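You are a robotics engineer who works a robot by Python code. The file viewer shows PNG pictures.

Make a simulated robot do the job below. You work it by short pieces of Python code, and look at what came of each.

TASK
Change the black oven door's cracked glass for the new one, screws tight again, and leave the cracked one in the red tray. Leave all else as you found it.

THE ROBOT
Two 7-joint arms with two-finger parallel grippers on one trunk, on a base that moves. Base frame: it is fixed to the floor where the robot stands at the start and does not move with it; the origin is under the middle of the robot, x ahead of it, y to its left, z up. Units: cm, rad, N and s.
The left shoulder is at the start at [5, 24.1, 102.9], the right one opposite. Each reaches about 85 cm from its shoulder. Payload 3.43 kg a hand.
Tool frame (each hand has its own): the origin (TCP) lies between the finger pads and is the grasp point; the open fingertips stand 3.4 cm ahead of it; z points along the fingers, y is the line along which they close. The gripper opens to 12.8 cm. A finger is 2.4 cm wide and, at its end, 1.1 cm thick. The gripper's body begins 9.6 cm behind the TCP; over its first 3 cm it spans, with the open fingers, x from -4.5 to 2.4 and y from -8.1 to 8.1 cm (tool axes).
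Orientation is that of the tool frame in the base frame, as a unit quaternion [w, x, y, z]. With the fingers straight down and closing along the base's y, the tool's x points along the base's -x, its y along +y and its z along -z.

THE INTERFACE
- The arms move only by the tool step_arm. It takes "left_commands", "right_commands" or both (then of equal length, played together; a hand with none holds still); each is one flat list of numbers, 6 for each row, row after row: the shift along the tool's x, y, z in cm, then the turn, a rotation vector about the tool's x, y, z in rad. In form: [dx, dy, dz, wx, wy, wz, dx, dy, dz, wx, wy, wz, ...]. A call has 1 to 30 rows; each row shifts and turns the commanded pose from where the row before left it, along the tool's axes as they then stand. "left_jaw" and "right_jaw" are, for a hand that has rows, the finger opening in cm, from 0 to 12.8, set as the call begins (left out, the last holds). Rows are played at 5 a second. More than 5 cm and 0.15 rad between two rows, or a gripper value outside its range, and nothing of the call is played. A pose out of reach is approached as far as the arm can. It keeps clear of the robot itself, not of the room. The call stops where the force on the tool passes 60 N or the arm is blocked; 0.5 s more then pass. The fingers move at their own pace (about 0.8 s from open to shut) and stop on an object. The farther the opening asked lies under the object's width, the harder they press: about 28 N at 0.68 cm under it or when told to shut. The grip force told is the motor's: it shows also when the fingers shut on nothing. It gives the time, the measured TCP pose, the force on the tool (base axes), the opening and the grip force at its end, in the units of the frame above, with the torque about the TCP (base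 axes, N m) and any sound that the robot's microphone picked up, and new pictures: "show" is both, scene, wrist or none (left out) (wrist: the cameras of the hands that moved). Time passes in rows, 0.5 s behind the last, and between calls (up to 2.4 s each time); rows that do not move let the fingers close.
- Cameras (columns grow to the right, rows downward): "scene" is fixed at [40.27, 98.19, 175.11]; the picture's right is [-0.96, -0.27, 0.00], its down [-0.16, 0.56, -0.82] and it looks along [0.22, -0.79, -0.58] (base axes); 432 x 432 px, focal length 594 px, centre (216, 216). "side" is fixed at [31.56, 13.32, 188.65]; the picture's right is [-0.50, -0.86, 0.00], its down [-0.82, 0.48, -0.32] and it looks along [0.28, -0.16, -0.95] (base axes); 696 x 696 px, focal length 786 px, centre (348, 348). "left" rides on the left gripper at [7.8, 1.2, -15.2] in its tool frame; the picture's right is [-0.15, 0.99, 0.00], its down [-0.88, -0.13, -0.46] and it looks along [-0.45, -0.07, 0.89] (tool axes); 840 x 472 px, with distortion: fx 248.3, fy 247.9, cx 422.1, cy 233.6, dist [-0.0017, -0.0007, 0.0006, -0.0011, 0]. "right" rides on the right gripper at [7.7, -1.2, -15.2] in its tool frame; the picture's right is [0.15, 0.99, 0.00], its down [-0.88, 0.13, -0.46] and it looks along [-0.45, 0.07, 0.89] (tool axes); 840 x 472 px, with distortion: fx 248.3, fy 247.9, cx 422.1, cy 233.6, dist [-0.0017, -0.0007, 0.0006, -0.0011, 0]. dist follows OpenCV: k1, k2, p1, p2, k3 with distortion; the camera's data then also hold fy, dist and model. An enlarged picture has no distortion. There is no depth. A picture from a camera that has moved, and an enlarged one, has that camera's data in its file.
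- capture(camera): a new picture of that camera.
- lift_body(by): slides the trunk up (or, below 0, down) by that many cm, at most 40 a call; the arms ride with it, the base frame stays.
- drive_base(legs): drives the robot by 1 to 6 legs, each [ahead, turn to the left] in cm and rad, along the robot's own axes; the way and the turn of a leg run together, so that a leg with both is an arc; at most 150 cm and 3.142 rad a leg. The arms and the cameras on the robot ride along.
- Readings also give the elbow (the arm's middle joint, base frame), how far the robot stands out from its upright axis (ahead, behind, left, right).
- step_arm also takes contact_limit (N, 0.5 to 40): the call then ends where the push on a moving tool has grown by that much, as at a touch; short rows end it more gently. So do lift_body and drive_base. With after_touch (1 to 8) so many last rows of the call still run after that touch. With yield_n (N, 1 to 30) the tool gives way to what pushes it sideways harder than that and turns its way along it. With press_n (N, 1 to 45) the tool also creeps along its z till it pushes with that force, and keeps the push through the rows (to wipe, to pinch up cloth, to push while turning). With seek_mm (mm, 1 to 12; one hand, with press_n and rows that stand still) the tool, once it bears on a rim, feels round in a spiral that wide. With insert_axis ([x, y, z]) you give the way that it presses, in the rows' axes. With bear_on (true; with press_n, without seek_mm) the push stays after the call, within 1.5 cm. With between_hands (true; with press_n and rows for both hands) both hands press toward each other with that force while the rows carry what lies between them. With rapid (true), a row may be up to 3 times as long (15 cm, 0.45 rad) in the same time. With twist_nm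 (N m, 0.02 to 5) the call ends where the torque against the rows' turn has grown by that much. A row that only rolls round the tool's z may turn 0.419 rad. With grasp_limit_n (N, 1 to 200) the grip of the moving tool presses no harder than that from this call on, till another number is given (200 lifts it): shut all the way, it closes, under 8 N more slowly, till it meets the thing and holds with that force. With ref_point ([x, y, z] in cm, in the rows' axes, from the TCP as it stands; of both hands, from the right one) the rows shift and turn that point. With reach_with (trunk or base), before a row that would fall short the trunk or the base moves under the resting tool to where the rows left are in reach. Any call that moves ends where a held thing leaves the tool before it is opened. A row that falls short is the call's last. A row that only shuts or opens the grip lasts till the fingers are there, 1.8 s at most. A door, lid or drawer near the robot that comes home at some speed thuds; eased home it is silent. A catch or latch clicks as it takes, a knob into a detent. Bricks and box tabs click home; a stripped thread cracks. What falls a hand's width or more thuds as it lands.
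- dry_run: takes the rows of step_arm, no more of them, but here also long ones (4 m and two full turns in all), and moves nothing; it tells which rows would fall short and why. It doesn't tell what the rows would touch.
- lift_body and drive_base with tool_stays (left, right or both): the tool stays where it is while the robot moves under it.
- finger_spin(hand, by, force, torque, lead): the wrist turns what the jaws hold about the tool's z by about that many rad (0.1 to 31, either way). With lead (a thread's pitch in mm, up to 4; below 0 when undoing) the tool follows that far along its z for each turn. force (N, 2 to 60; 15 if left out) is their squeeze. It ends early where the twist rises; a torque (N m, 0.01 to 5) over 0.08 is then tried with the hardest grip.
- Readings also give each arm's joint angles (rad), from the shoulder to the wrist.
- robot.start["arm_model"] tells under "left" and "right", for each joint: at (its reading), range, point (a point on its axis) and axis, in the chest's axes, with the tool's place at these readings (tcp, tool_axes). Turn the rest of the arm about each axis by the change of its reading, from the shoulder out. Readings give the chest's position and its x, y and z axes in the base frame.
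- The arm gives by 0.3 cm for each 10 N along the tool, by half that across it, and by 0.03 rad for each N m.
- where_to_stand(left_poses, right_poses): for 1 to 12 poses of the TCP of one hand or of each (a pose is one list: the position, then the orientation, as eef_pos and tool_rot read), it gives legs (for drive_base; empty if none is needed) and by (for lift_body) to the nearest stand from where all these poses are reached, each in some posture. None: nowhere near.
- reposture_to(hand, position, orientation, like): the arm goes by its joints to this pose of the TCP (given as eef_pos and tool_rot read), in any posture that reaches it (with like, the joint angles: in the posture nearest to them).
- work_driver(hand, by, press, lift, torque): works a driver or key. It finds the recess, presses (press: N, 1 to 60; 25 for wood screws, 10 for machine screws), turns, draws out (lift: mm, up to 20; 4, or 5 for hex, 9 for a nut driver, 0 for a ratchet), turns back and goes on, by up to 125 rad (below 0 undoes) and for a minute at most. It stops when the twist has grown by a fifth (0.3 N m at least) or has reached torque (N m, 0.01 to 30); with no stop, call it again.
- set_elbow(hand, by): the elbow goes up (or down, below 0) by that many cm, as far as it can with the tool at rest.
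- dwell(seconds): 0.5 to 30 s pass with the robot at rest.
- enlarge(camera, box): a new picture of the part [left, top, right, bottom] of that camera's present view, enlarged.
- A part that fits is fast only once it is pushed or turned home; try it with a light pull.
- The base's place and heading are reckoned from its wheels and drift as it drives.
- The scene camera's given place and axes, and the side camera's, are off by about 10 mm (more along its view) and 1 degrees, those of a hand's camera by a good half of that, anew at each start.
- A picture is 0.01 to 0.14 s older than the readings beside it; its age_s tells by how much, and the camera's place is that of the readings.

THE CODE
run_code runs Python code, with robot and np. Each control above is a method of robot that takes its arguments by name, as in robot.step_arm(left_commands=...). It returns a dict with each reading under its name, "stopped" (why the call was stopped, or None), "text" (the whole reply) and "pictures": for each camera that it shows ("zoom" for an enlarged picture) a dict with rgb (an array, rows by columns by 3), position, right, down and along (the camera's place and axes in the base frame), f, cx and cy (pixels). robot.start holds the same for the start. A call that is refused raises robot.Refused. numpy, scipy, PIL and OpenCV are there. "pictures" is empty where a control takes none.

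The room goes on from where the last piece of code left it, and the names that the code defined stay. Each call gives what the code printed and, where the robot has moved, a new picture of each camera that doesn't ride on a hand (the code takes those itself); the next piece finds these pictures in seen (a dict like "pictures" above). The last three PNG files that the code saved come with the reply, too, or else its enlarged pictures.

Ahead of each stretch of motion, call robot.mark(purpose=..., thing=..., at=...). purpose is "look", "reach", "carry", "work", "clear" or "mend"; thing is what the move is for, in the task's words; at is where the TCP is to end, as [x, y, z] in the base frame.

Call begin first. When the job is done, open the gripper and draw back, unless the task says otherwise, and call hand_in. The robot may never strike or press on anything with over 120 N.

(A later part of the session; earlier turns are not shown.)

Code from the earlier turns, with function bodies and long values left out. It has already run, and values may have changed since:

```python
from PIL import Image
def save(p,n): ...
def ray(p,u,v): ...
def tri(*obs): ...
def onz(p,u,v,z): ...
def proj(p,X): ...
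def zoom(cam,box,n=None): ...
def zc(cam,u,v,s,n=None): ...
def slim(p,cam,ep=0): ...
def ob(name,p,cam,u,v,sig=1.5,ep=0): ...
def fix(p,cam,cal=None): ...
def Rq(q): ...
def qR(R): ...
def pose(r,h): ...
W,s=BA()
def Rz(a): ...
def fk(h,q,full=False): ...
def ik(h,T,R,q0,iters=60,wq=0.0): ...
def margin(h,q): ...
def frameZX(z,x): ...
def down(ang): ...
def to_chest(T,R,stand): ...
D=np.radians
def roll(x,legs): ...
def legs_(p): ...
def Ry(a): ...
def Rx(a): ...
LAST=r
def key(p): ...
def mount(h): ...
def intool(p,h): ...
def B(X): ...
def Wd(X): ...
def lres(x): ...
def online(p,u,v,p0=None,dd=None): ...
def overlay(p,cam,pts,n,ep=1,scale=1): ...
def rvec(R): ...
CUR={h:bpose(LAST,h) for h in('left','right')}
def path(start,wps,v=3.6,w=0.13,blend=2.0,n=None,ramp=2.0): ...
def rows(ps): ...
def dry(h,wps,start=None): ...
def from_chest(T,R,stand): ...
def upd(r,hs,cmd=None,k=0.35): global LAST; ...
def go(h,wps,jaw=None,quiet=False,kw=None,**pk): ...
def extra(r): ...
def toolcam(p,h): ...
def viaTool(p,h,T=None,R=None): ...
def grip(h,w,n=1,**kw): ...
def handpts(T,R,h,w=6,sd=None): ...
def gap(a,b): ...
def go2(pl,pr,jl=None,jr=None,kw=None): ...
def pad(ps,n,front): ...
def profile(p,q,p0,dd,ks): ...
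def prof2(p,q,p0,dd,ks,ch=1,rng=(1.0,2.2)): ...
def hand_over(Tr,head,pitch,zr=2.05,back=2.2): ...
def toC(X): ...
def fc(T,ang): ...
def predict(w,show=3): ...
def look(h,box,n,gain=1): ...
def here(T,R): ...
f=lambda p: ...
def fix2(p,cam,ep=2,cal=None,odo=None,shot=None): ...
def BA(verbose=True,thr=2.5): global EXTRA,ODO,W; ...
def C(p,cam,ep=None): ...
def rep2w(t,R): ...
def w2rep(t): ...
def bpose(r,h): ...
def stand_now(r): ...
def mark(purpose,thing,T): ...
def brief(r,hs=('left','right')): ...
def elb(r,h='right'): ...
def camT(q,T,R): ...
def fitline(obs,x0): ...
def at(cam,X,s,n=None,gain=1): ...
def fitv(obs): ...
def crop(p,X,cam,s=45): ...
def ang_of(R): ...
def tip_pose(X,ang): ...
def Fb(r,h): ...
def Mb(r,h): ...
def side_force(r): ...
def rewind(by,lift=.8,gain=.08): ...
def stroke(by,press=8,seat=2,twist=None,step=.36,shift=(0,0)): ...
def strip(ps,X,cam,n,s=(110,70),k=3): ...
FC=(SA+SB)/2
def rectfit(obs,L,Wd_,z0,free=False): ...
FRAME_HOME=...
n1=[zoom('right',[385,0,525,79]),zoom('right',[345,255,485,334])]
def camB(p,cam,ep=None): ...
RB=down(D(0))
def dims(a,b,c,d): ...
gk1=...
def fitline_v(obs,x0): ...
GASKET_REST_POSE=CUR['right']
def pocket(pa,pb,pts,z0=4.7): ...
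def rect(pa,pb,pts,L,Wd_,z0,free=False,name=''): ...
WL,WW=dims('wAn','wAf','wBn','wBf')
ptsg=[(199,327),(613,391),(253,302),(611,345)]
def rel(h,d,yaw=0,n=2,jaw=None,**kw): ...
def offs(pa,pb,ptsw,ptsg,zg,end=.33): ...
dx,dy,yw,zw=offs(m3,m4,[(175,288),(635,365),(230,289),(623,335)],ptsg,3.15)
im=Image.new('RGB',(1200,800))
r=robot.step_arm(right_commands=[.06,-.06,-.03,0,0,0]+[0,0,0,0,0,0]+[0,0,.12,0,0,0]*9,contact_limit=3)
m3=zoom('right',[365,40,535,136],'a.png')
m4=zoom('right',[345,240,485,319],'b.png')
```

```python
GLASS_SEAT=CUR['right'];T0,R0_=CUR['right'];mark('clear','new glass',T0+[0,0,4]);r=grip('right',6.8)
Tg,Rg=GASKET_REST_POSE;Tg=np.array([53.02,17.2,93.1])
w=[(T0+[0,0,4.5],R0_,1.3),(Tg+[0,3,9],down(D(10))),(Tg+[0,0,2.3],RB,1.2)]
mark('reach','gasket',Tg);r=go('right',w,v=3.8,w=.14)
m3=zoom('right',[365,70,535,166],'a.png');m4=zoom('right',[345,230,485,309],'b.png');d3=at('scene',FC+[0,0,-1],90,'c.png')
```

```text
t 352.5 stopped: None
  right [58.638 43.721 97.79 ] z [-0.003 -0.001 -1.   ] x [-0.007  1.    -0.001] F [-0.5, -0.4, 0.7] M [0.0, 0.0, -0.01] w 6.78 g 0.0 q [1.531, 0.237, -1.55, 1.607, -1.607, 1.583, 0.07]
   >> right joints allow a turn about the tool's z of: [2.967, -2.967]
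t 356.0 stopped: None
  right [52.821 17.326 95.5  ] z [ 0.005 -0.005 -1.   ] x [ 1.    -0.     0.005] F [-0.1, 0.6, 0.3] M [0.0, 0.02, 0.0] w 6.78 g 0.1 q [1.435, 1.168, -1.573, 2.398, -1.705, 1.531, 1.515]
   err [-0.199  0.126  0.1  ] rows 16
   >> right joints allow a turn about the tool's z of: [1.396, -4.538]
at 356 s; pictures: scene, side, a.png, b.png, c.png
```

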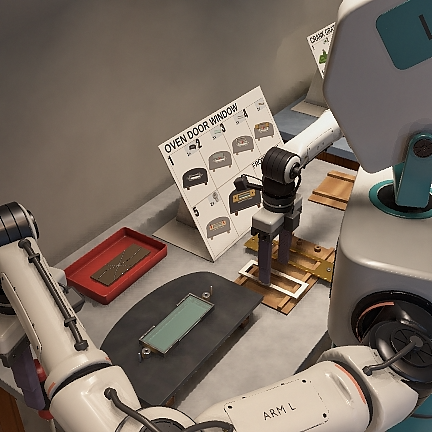

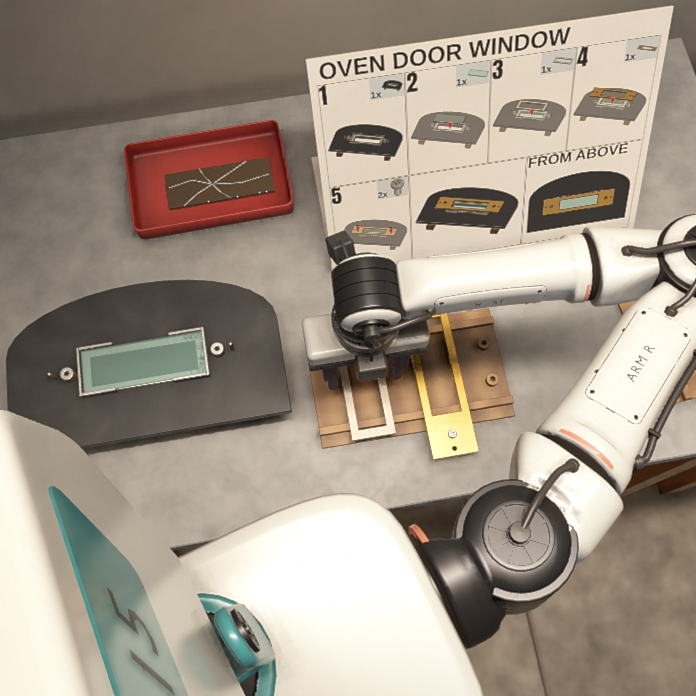

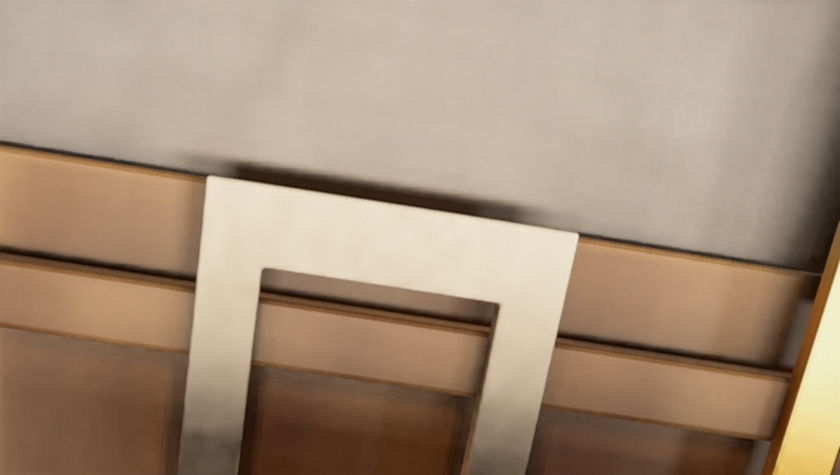

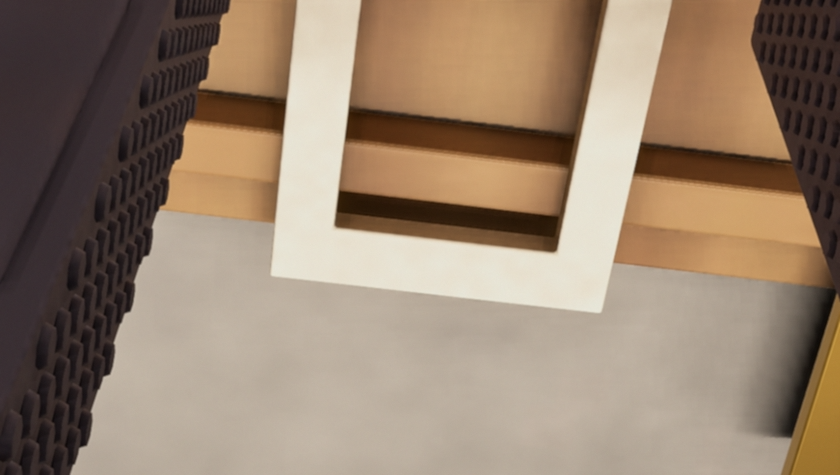

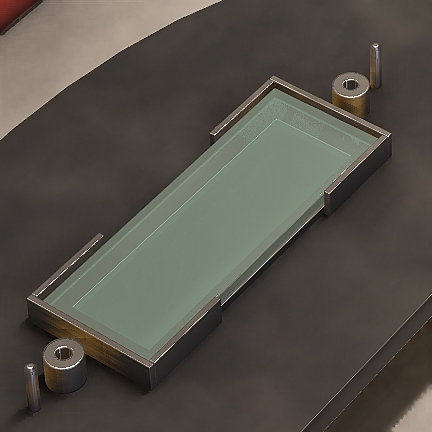

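```python
xo=rect(gk1[0],gk1[1],[(197,335),(612,400),(252,308),(611,350)],14.96,5.47,3.1,name='earlier in hand')
xg=rect(m3,m4,[(206,175),(579,234),(271,275),(601,313)],14.96,5.47,5.4,name='now')
Tr,Rr=CUR['right'];T=Tr+Rr@np.array([xg[0],xg[1],xg[2]-min(xo[2],3.13)]);print(T)
r=go('right',[(T,Rr@Rz(xg[3]))],v=1.0,kw=dict(contact_limit=3))
if not r['stopped']:
    r=grip('right',0,grasp_limit_n=8)
    T0,R0_=CUR['right'];Tg,Rg=GLASS_SEAT;Tg=np.array([58.62,43.8,98.25]);Rg=down(ang_of(Rg))
    w=[(T0+[0,0,3],R0_,2),(T0+[0,2,8.5],down(D(8))),(Tg+[0,-2,4.5],Rg),(Tg+[0,0,.85],Rg,1.6)]
    mark('carry','gasket',Tg);r=go('right',w,v=3.2,w=.12)
    m3=zoom('right',[365,40,535,136],'a.png');m4=zoom('right',[345,240,485,319],'b.png');m2=at('scene',FC+[0,0,0],90,'c.png')
```

```text
earlier in hand [-0.101 -0.008  3.16  -0.    -0.002] res 0.7
now [ 0.03  -0.028  5.297 -0.002 -0.001] res 0.77
[52.984 17.268 93.268]
t 357.6 stopped: None
  right [52.873 17.25  93.2  ] z [ 0.005 -0.007 -1.   ] x [1.    0.002 0.005] F [-0.3, 0.1, -0.8] M [-0.05, 0.0, 0.04] w 6.78 g 0.1 q [1.382, 1.159, -1.604, 2.386, -1.778, 1.492, 1.517]
   err [-0.111 -0.018 -0.068] rows 5
   >> right joints allow a turn about the tool's z of: [1.396, -4.538]
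t 358.9 stopped: None
  right [52.882 17.253 93.2  ] z [ 0.005 -0.007 -1.   ] x [1.    0.002 0.005] F [-0.3, 0.7, 0.0] M [0.01, 0.02, 0.0] w 5.43 g 5.2 q [1.382, 1.157, -1.604, 2.386, -1.778, 1.492, 1.518]
   >> right joints allow a turn about the tool's z of: [1.396, -4.538]
t 363.4 stopped: None
  right [58.59  43.874 99.14 ] z [-0.002  0.004 -1.   ] x [-0.003  1.     0.004] F [0.0, -0.1, 0.2] M [0.0, 0.0, -0.02] w 5.43 g 5.5 q [1.552, 0.237, -1.531, 1.609, -1.588, 1.604, 0.077]
   err [-0.03   0.074  0.04 ] rows 20
   >> right joints allow a turn about the tool's z of: [2.967, -2.967]
at 363 s; pictures: scene, side, a.png, b.png, c.png
```

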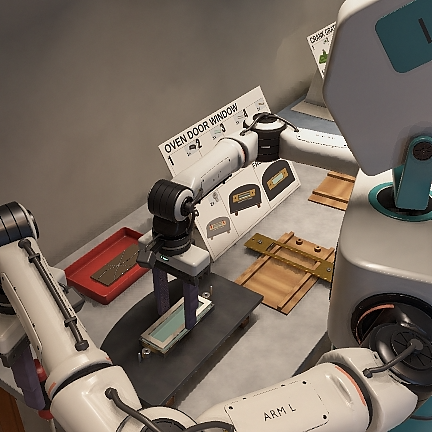

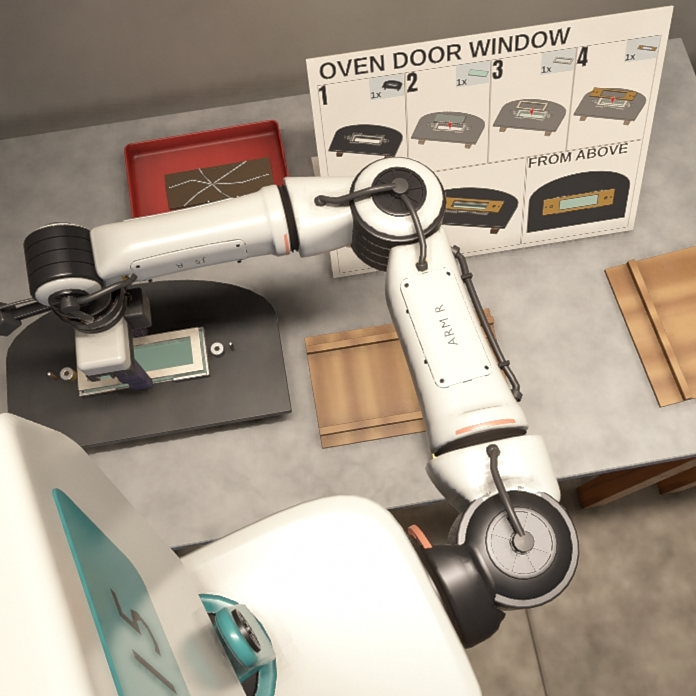

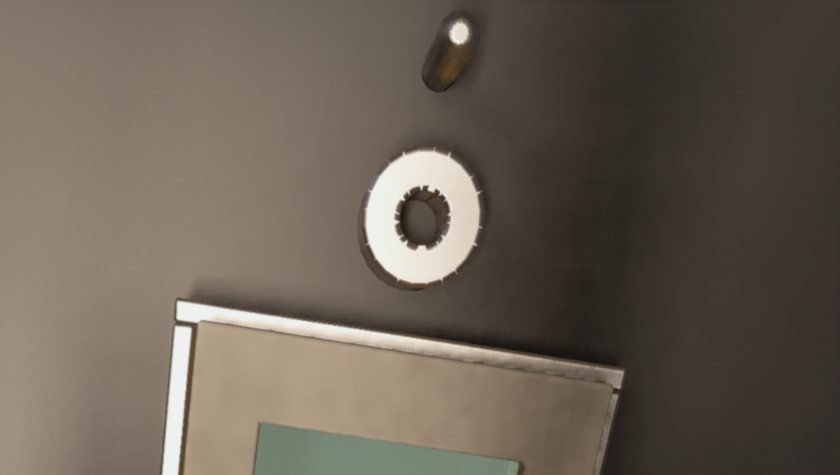

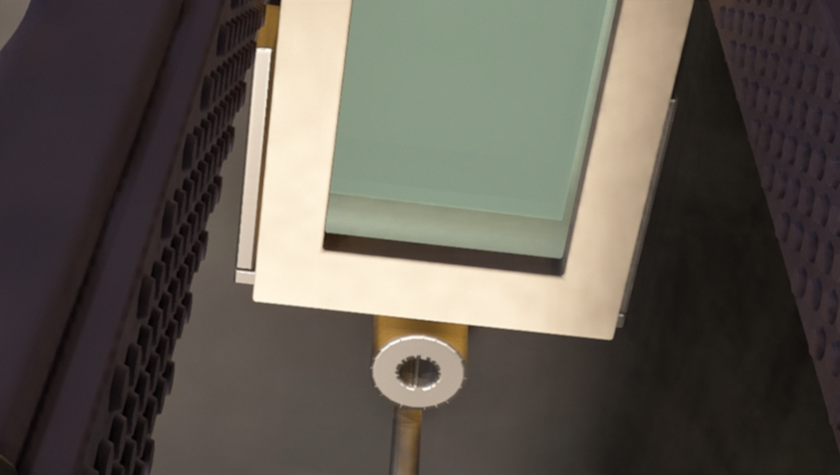

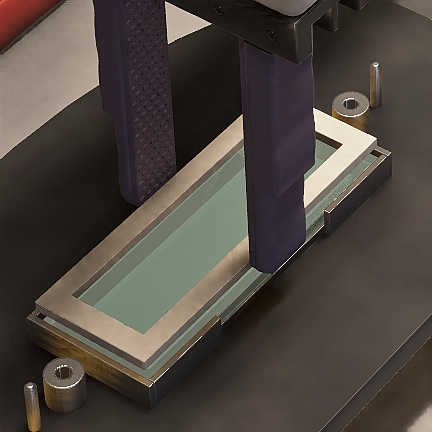

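```python
ptsk=[(199,321),(613,386),(252,300),(614,340)]
xh=rect(m3,m4,ptsk,14.96,5.47,3.1,name='in hand')
dx,dy,yw,zw=offs(m3,m4,[(176,298),(625,370),(235,282),(623,327)],ptsk,xh[2],end=.34)
r=rel('right',[dx,dy-.01,.15],yw*.6,contact_limit=3)
m3=zoom('right',[365,40,535,136],'a.png');m4=zoom('right',[345,240,485,319],'b.png')
```

```text
in hand [ 0.061 -0.01   3.205 -0.001 -0.006] res 1.68
pocket [-0.047 -0.046  4.029 -0.001 -0.003] res 0.97
dx,dy,yaw,z [-0.126 -0.035 -0.001  4.029]
t 364.0 stopped: None
  right [58.562 43.67  99.   ] z [ 0.001  0.004 -1.   ] x [-0.003  1.     0.004] F [-0.4, -0.4, 0.3] M [0.01, -0.03, -0.03] w 5.43 g 5.4 q [1.55, 0.244, -1.532, 1.616, -1.59, 1.602, 0.079]
at 364 s; pictures: scene, side, a.png, b.png
```

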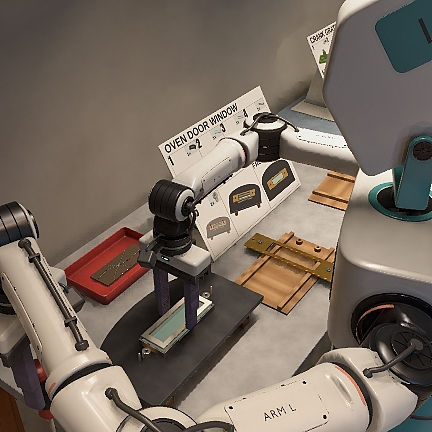

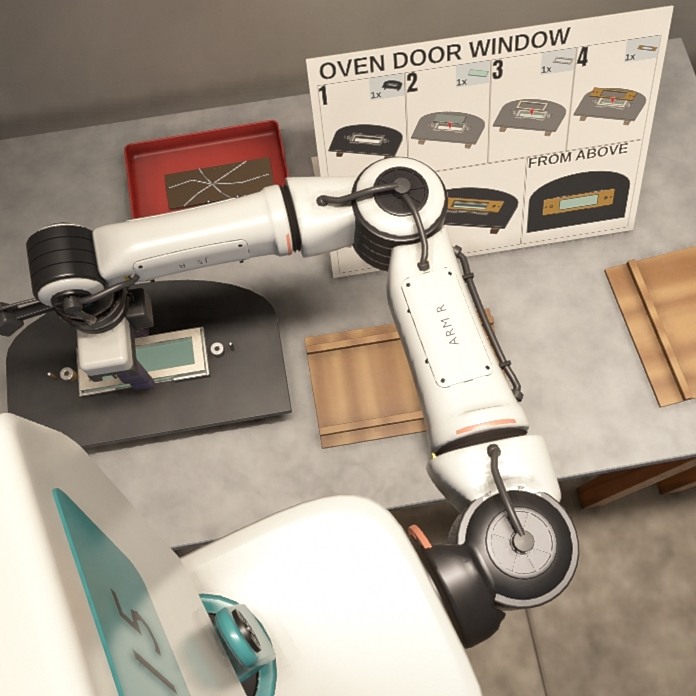

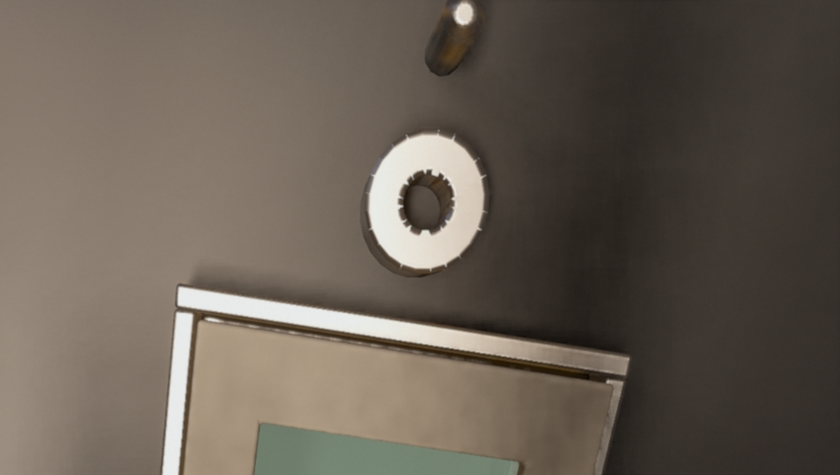

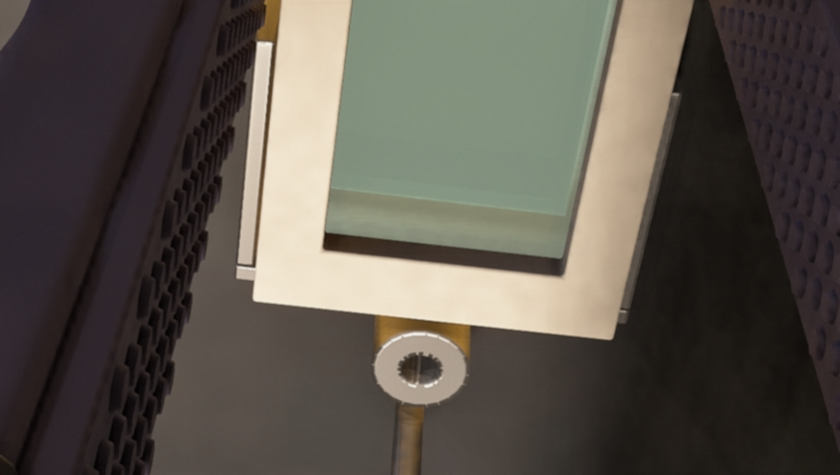

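```python
dx,dy,yw,zw=offs(m3,m4,[(177,284),(631,356),(236,278),(627,323)],ptsk,xh[2],end=.34)
r=robot.step_arm(right_commands=[float(np.clip(dx,-.05,.05))*.7,float(np.clip(dy,-.05,.05))*.7,.05,0,0,0]+[0,0,.1,0,0,0]*8,contact_limit=2.5);upd(r,['right']);brief(r,['right'])
m3=zoom('right',[365,40,535,136],'a.png');m4=zoom('right',[345,240,485,319],'b.png');m2=at('scene',FC+[0,0,0],90,'c.png')
```

```text
pocket [ 0.123 -0.032  3.925 -0.002 -0.002] res 1.01
dx,dy,yaw,z [ 0.043 -0.021 -0.002  3.925]
t 366.3 stopped: stopped in row 9 (right hand): the force on the tool changed by as much as was asked; the commanded pose now lies on the row's line, as far along as the tool got
  right [58.527 43.871 98.52 ] z [-0.001  0.006 -1.   ] x [-0.003  1.     0.006] F [-0.1, 0.0, 0.2] M [0.01, -0.05, -0.02] w 5.43 g 5.1 q [1.543, 0.241, -1.538, 1.613, -1.597, 1.593, 0.079]
at 366 s; pictures: scene, side, a.png, b.png, c.png
```

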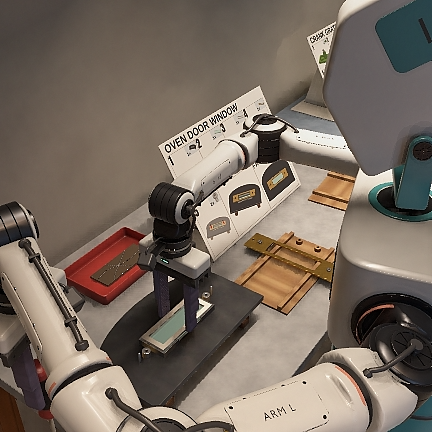

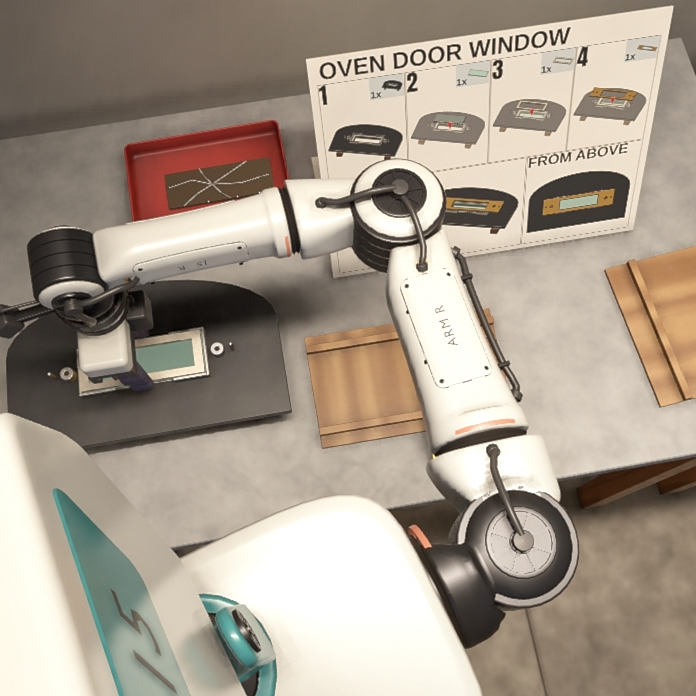

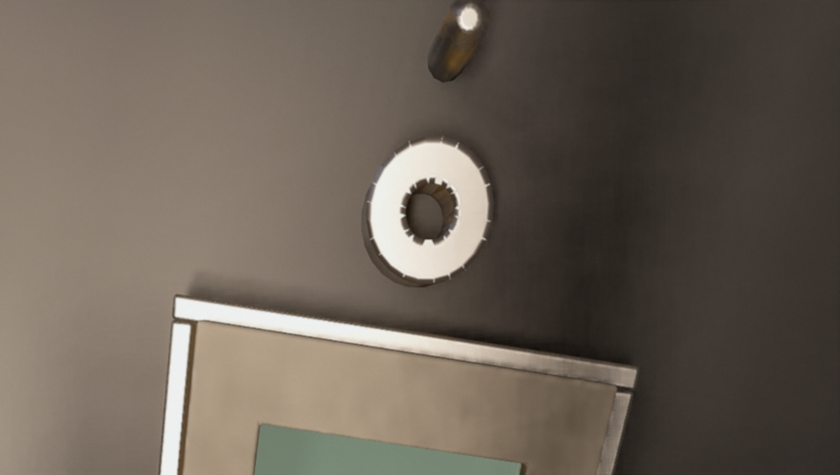

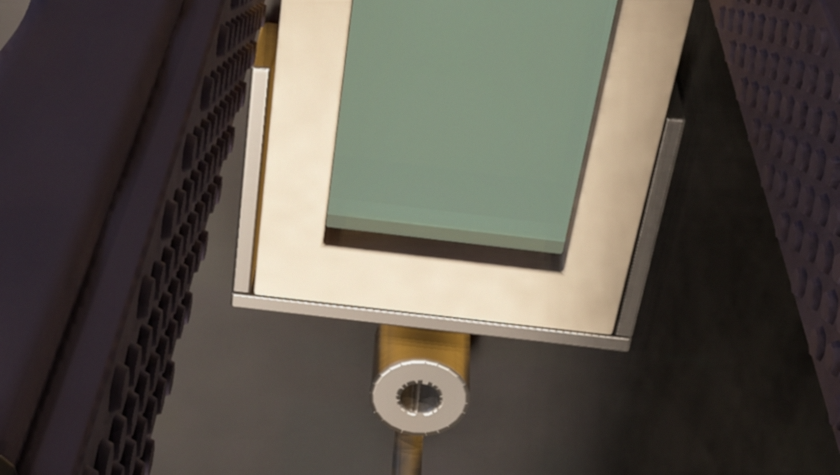

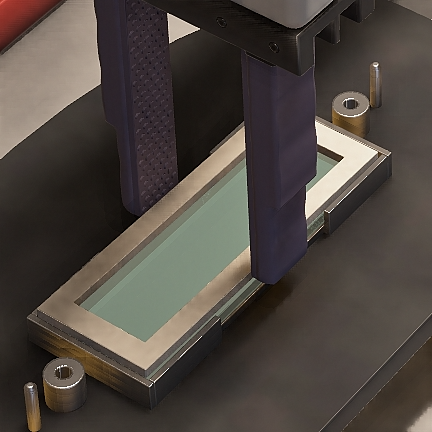

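```python
r=robot.step_arm(right_commands=[-.09,0,0,0,0,0]+[0.]*6+[0,0,.08,0,0,0]*5,contact_limit=3);upd(r,['right']);brief(r,['right'])
m3=zoom('right',[365,40,535,136],'a.png');m4=zoom('right',[345,240,485,319],'b.png');m2=at('scene',FC+[0,0,0],90,'c.png')
```

```text
t 368.2 stopped: stopped in row 7 (right hand): the force on the tool changed by as much as was asked; the commanded pose now lies on the row's line, as far along as the tool got
  right [58.453 43.617 98.36 ] z [ 0.001  0.004 -1.   ] x [-0.003  1.     0.004] F [-0.2, 0.2, 0.4] M [0.0, -0.02, -0.01] w 5.43 g 5.3 q [1.539, 0.243, -1.539, 1.616, -1.6, 1.592, 0.079]
at 368 s; pictures: scene, side, a.png, b.png, c.png
```

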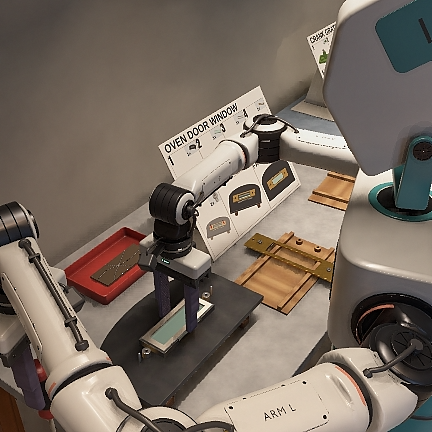

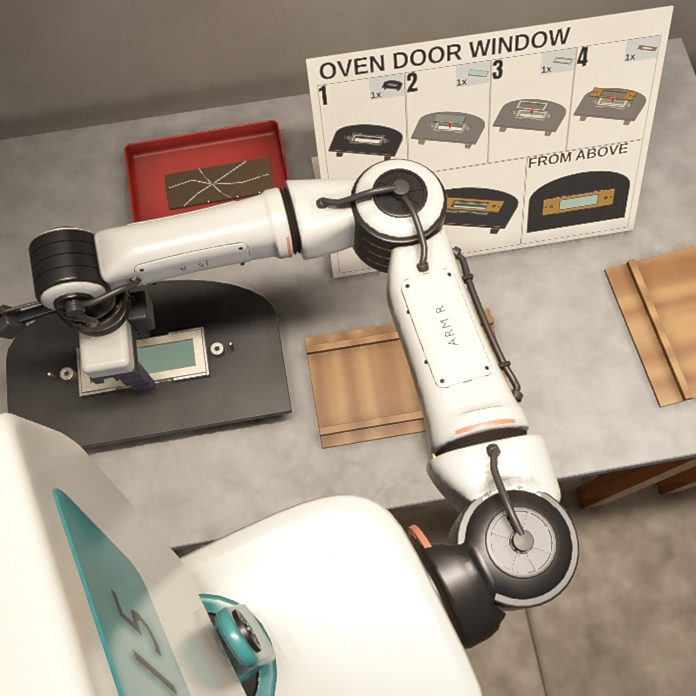

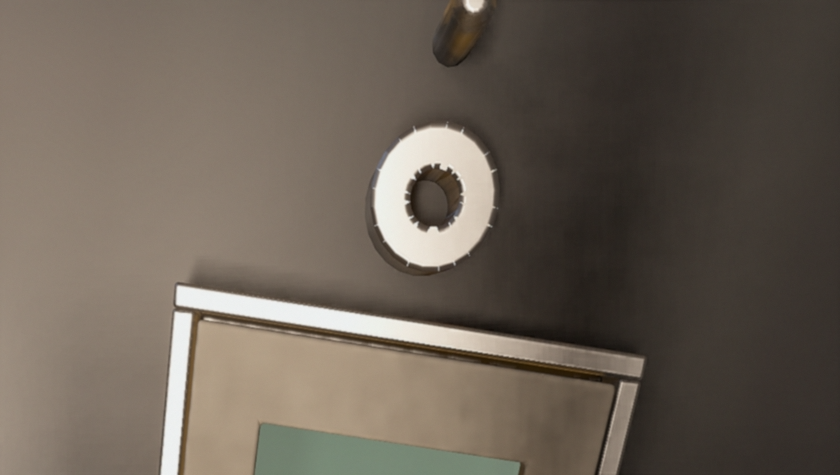

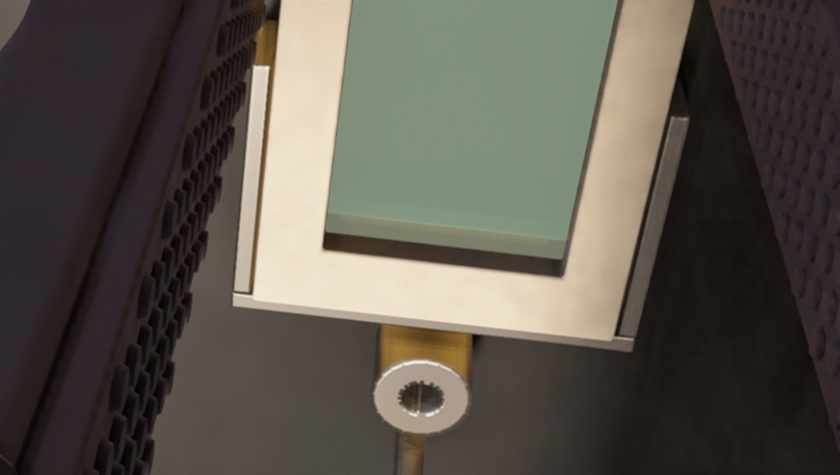

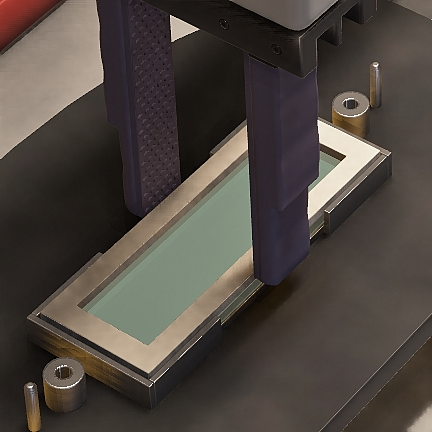

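```python
T0,R0_=CUR['right'];mark('clear','gasket',T0+[0,0,4]);r=grip('right',7.1)
Tg=np.array([53.28,7.68,92.7])
w=[(T0+[0,0,4],R0_,1.3),(Tg+[0,5,9.5],down(D(10))),(Tg+[0,0,2.6],RB,1.2)]
mark('reach','frame',Tg);r=go('right',w,v=3.8,w=.14)
m3=zoom('right',[385,10,525,89]);m4=zoom('right',[345,245,485,324])
d3=at('scene',FC+[0,0,-1],90);d1=at('side',FC+[0,0,-1],150)
for p,c,n in((d3,'scene','c.png'),(d1,'side','b.png')): overlay(p,c,[W[k] for k in('gkAf','gkAn','gkBf','gkBn')],n,3)
Image.fromarray(np.vstack([m3['rgb'],m4['rgb']])).save('a.png')
```

```text
t 369.0 stopped: None
  right [58.453 43.617 98.35 ] z [ 0.001  0.004 -1.   ] x [-0.003  1.     0.004] F [1.1, 0.6, 0.4] M [-0.01, 0.03, 0.03] w 7.06 g 0.0 q [1.539, 0.243, -1.539, 1.616, -1.6, 1.592, 0.079]
   >> right joints allow a turn about the tool's z of: [2.967, -2.967]
t 372.9 stopped: None
  right [53.458  7.739 95.49 ] z [-0.001 -0.006 -1.   ] x [ 1.     0.006 -0.001] F [0.8, 0.7, 0.3] M [0.0, -0.02, 0.02] w 7.06 g 0.1 q [1.386, 1.546, -1.513, 2.407, -1.67, 1.492, 1.136]
   err [0.178 0.059 0.19 ] rows 17
   >> right joints allow a turn about the tool's z of: [1.745, -4.014]
at 373 s; pictures: scene, side, c.png, b.png, a.png
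```

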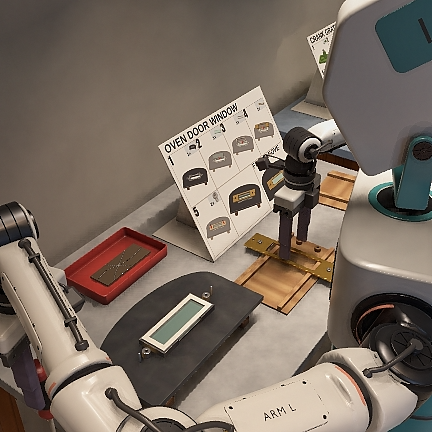

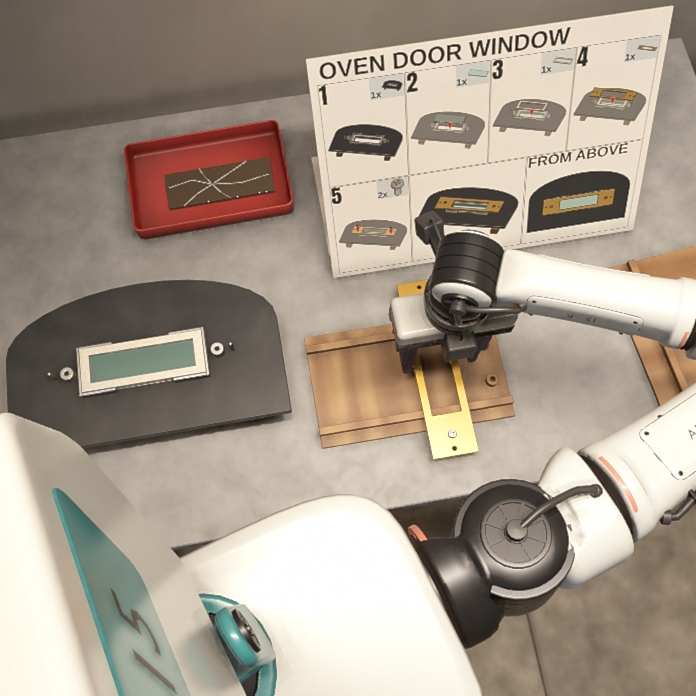

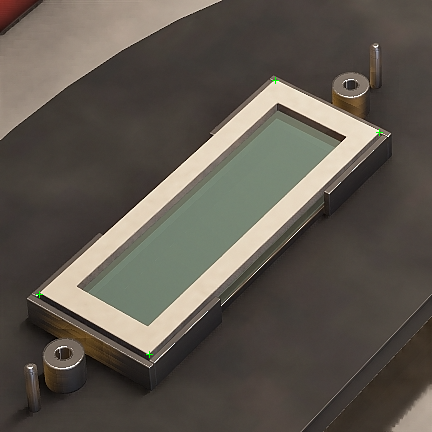

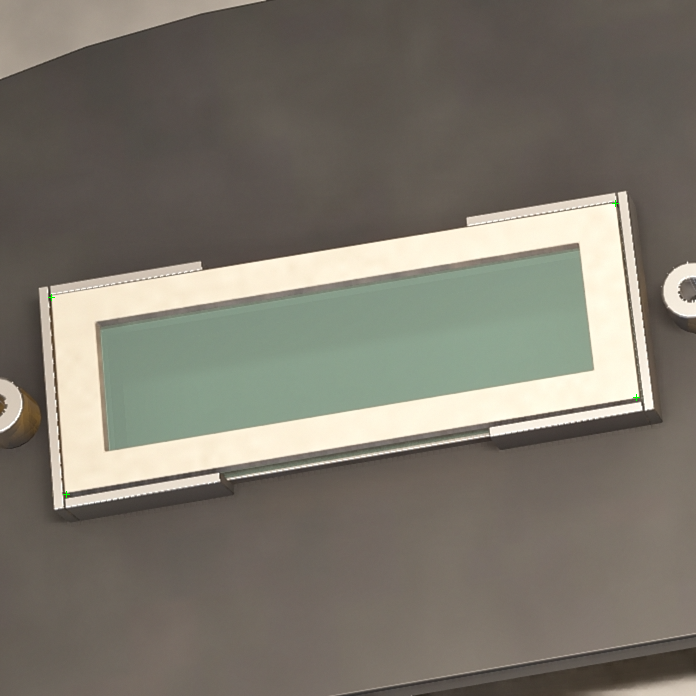

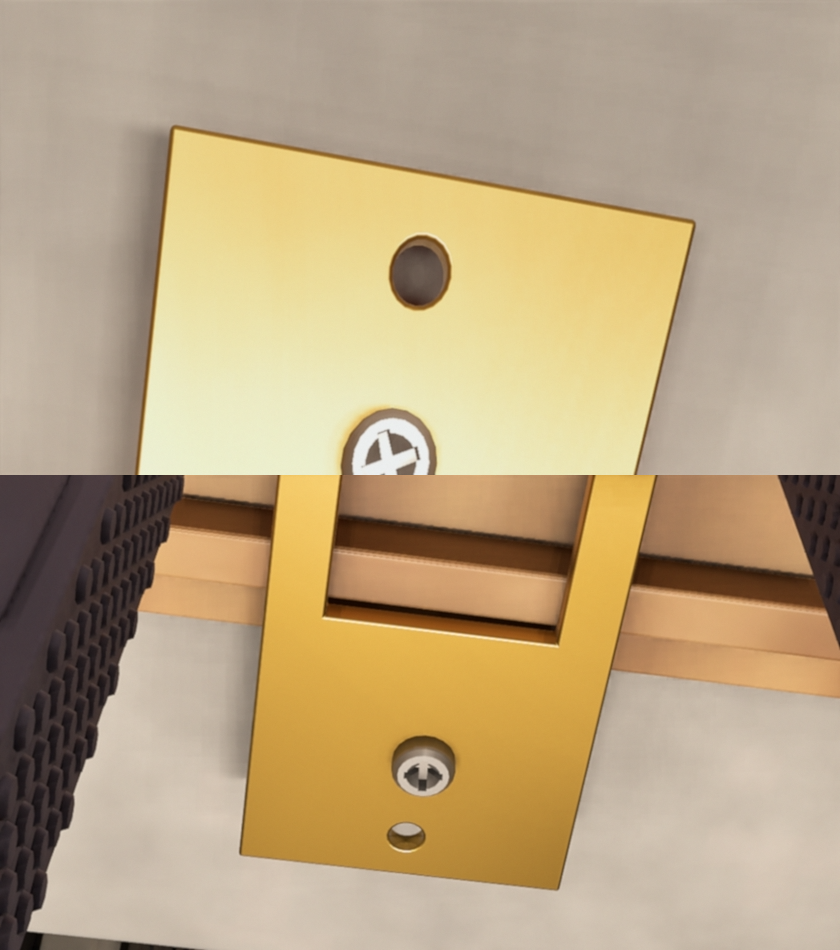

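```python
FL,FW=dims('fA_near','fA_far','fB_near','fB_far')
xf=rect(m3,m4,[(174,126),(695,221),(240,379),(559,414)],FL,FW,5.5,name='frame')
q=toolcam(n1[0],'right');q2=toolcam(n1[1],'right')
xo,f_=rectfit([(q,156,85,1,-1),(q,776,196,1,1),(q2,222,439,-1,-1)],FL,FW,2.85);print('earlier in hand',xo,f_)
Tr,Rr=CUR['right'];T=Tr+Rr@(xf[:3]-xo[:3]*[1,0,1]);print(T)
r=go('right',[(T,Rr@Rz(xf[3]))],v=1.0,kw=dict(contact_limit=3))
if not r['stopped']:
    r=grip('right',0,grasp_limit_n=16)
    T0,R0_=CUR['right'];Tg,Rg=FRAME_HOME;Rg=down(ang_of(Rg));print(Tg)
    w=[(T0+[0,0,3],R0_,2),(T0+[0,3,9.5],down(D(8))),(Tg+[0,-2,4.5],Rg),(Tg+[0,0,1.15],Rg,1.8)]
    mark('carry','frame',Tg);r=go('right',w,v=3.0,w=.11)
    m3=zoom('right',[385,0,525,79],'a.png');m4=zoom('right',[345,255,485,334],'b.png');m2=at('scene',FC+[0,0,0],110,'c.png')
```

```text
frame [-0.108 -0.012  5.514  0.006 -0.003] res 0.95
earlier in hand [ 0.018 -0.005  2.726 -0.    -0.001] [-0.063  0.645  0.256 -0.593 -0.336 -0.119 -0.256]
[53.215  7.706 92.578]
t 374.7 stopped: None
  right [53.319  7.599 92.64 ] z [-0.003 -0.005 -1.   ] x [ 1.    -0.    -0.003] F [0.4, 0.3, -0.3] M [0.01, 0.02, 0.0] w 7.06 g 0.0 q [1.316, 1.529, -1.562, 2.388, -1.759, 1.417, 1.155]
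   err [ 0.104 -0.107  0.062] rows 5
   >> right joints allow a turn about the tool's z of: [1.745, -4.014]
t 376.4 stopped: None
  right [53.338  7.606 92.63 ] z [-0.003 -0.005 -1.   ] x [ 1.    -0.    -0.003] F [-0.4, -0.5, 0.1] M [0.0, -0.03, -0.04] w 5.77 g 14.5 q [1.316, 1.529, -1.562, 2.388, -1.759, 1.417, 1.155]
   >> right joints allow a turn about the tool's z of: [1.745, -4.014]
[58.491 43.779 98.467]
t 381.1 stopped: None
  right [58.758 43.799 99.77 ] z [ 0.003 -0.002 -1.   ] x [ 0.002  1.    -0.002] F [1.1, 1.0, -3.1] M [0.01, 0.02, 0.03] w 5.77 g 14.2 q [1.559, 0.23, -1.513, 1.602, -1.583, 1.628, 0.082]
   err [0.267 0.021 0.153] rows 22
   >> right joints allow a turn about the tool's z of: [2.793, -2.967]
at 381 s; pictures: scene, side, a.png, b.png, c.png
```

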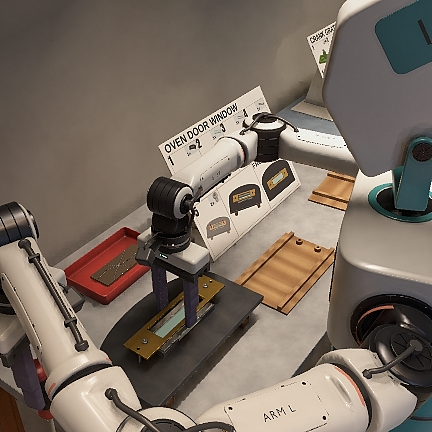

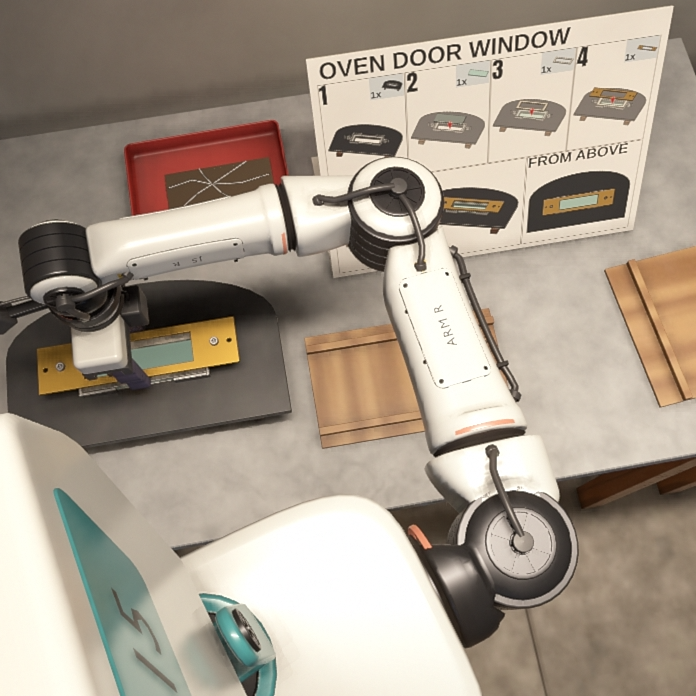

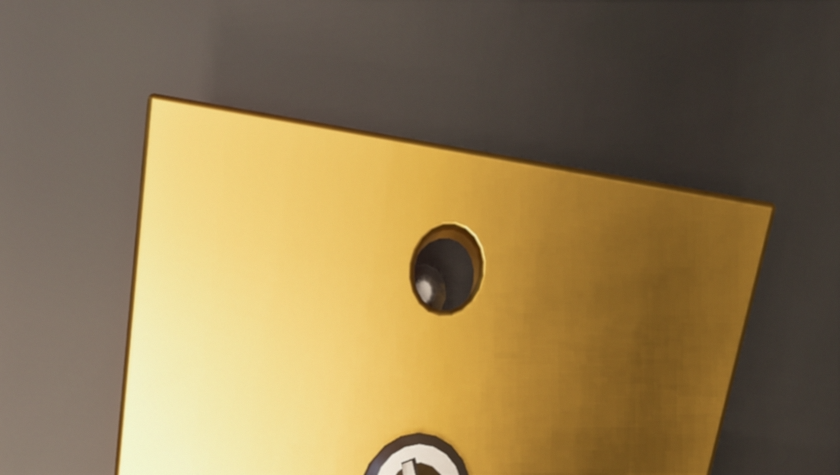

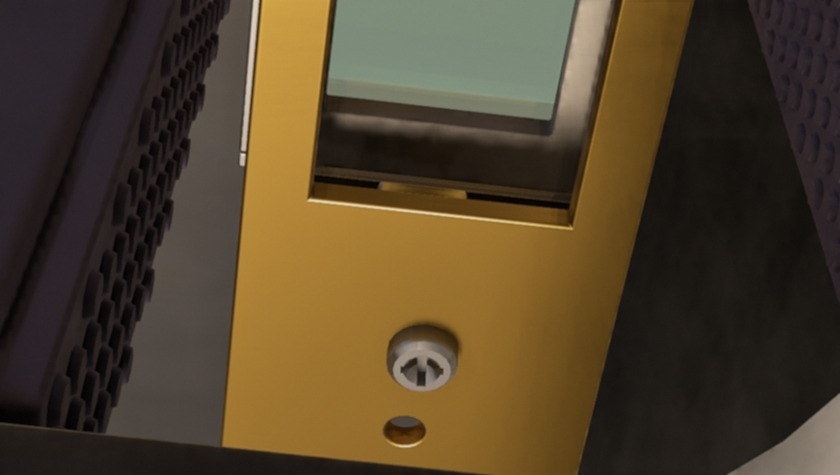

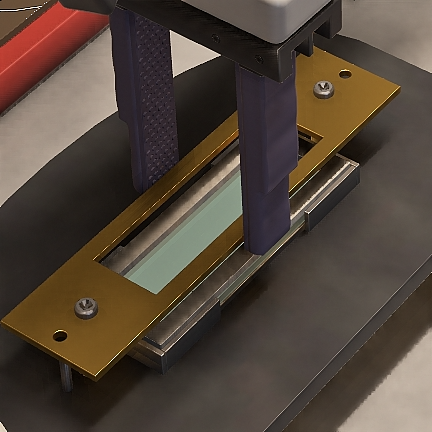

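```python
import inspect
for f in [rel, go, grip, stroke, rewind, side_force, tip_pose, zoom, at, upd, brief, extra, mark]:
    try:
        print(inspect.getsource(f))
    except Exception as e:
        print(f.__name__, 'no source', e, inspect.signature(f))
print(CUR)
m3=zoom('right',[385,0,525,79],'m3')
m4=zoom('right',[345,255,485,334],'m4')
```

```text
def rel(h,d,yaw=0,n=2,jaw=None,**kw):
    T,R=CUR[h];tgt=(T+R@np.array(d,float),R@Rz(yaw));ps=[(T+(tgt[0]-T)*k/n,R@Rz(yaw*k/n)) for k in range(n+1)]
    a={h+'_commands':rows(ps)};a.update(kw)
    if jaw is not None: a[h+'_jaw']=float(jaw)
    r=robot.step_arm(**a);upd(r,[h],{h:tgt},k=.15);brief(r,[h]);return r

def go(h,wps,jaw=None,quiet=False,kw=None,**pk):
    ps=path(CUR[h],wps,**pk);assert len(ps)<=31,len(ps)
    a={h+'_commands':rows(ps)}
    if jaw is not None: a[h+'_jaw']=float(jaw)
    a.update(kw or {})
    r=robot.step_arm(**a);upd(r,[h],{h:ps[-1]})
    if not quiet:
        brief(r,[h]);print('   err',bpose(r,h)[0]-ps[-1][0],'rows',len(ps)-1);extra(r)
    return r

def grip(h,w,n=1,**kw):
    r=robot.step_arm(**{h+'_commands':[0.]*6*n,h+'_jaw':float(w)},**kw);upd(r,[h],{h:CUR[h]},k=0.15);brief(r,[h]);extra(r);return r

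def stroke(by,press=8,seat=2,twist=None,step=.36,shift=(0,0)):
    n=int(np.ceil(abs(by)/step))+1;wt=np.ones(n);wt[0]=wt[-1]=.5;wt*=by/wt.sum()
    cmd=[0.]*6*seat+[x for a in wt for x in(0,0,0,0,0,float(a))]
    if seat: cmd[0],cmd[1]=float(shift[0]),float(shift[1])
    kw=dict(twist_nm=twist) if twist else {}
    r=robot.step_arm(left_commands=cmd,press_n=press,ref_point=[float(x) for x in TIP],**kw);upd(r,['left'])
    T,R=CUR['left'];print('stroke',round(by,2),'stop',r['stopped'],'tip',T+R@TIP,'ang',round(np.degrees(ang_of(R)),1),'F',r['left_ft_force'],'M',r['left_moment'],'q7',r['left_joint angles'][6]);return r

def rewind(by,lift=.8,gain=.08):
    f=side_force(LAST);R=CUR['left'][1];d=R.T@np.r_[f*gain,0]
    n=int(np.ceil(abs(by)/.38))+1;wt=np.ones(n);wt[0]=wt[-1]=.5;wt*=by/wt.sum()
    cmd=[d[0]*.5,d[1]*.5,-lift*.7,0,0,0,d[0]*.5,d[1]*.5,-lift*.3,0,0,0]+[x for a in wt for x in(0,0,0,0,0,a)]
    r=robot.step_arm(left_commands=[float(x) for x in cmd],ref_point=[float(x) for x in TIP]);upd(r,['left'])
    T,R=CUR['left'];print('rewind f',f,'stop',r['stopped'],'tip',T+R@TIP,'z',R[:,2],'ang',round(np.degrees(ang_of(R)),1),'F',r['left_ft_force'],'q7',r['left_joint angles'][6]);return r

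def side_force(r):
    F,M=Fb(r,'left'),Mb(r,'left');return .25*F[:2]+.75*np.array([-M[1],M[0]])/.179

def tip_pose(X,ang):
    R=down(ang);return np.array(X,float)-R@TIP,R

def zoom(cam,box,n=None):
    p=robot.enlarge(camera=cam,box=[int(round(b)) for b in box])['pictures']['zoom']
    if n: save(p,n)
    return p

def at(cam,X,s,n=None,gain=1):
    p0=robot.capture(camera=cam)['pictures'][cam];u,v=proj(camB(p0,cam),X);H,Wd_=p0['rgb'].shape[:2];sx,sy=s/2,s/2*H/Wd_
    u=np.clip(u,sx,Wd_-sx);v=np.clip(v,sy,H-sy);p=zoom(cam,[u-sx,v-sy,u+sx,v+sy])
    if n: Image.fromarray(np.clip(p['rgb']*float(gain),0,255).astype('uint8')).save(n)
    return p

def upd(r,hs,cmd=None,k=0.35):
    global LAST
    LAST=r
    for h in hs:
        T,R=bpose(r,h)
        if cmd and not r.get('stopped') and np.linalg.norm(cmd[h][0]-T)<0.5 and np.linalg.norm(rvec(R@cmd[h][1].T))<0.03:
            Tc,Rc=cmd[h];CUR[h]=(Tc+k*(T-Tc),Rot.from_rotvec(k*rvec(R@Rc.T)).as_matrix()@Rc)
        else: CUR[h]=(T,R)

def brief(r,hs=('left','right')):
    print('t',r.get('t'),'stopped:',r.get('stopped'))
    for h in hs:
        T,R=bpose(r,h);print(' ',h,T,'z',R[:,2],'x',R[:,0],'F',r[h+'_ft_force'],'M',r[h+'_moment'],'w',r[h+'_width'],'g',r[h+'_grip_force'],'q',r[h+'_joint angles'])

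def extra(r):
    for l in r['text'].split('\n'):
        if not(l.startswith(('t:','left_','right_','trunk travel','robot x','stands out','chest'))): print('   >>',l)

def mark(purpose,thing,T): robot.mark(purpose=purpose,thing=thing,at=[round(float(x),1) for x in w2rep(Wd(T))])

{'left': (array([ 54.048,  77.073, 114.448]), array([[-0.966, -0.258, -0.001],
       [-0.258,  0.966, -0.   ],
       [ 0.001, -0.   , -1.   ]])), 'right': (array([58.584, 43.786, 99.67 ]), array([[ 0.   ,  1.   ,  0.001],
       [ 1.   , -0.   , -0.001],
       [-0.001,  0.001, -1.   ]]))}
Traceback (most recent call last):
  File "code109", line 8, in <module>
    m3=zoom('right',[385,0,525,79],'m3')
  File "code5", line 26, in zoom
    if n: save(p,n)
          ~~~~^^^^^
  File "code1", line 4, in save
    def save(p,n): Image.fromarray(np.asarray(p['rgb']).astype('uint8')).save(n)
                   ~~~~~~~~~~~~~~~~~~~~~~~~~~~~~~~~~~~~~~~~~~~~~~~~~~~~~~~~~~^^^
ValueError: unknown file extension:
at 381 s; pictures: 486_zoom.png
```

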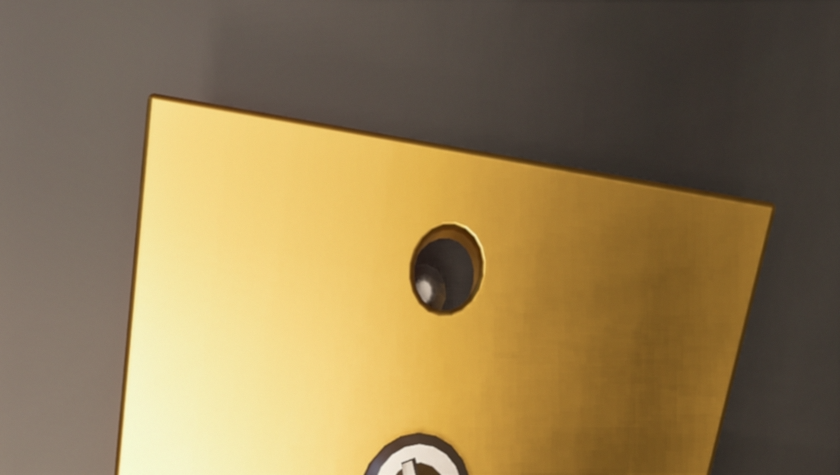

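```python
m4=zoom('right',[345,255,485,334],'m4.png')
p=robot.capture(camera='right')['pictures']['right'];save(p,'r.png')
a=np.hstack([n1['rgb'],m3['rgb']]) if False else None
for k in ['n0','n1','m3','m4']:
    v=globals().get(k);print(k,type(v), (list(v.keys()) if isinstance(v,dict) else (len(v) if v is not None else None)))
print(FRAME_HOME, bpose(LAST,'right'))
at('side',np.array([58.6,43.8,96.]),160,'s.png')
```

```text
n0 <class 'list'> 2
n1 <class 'list'> 2
m3 <class 'dict'> ['position', 'right', 'down', 'along', 'f', 'cx', 'cy', 'age_s', 'rgb']
m4 <class 'dict'> ['position', 'right', 'down', 'along', 'f', 'cx', 'cy', 'age_s', 'rgb']
(array([58.491, 43.779, 98.467]), array([[-0.   ,  1.   ,  0.001],
       [ 1.   ,  0.   , -0.001],
       [-0.002,  0.001, -1.   ]])) (array([58.758, 43.799, 99.77 ]), array([[ 0.002,  1.   ,  0.003],
       [ 1.   , -0.002, -0.002],
       [-0.002,  0.003, -1.   ]]))
at 381 s; pictures: m4.png, r.png, s.png
```

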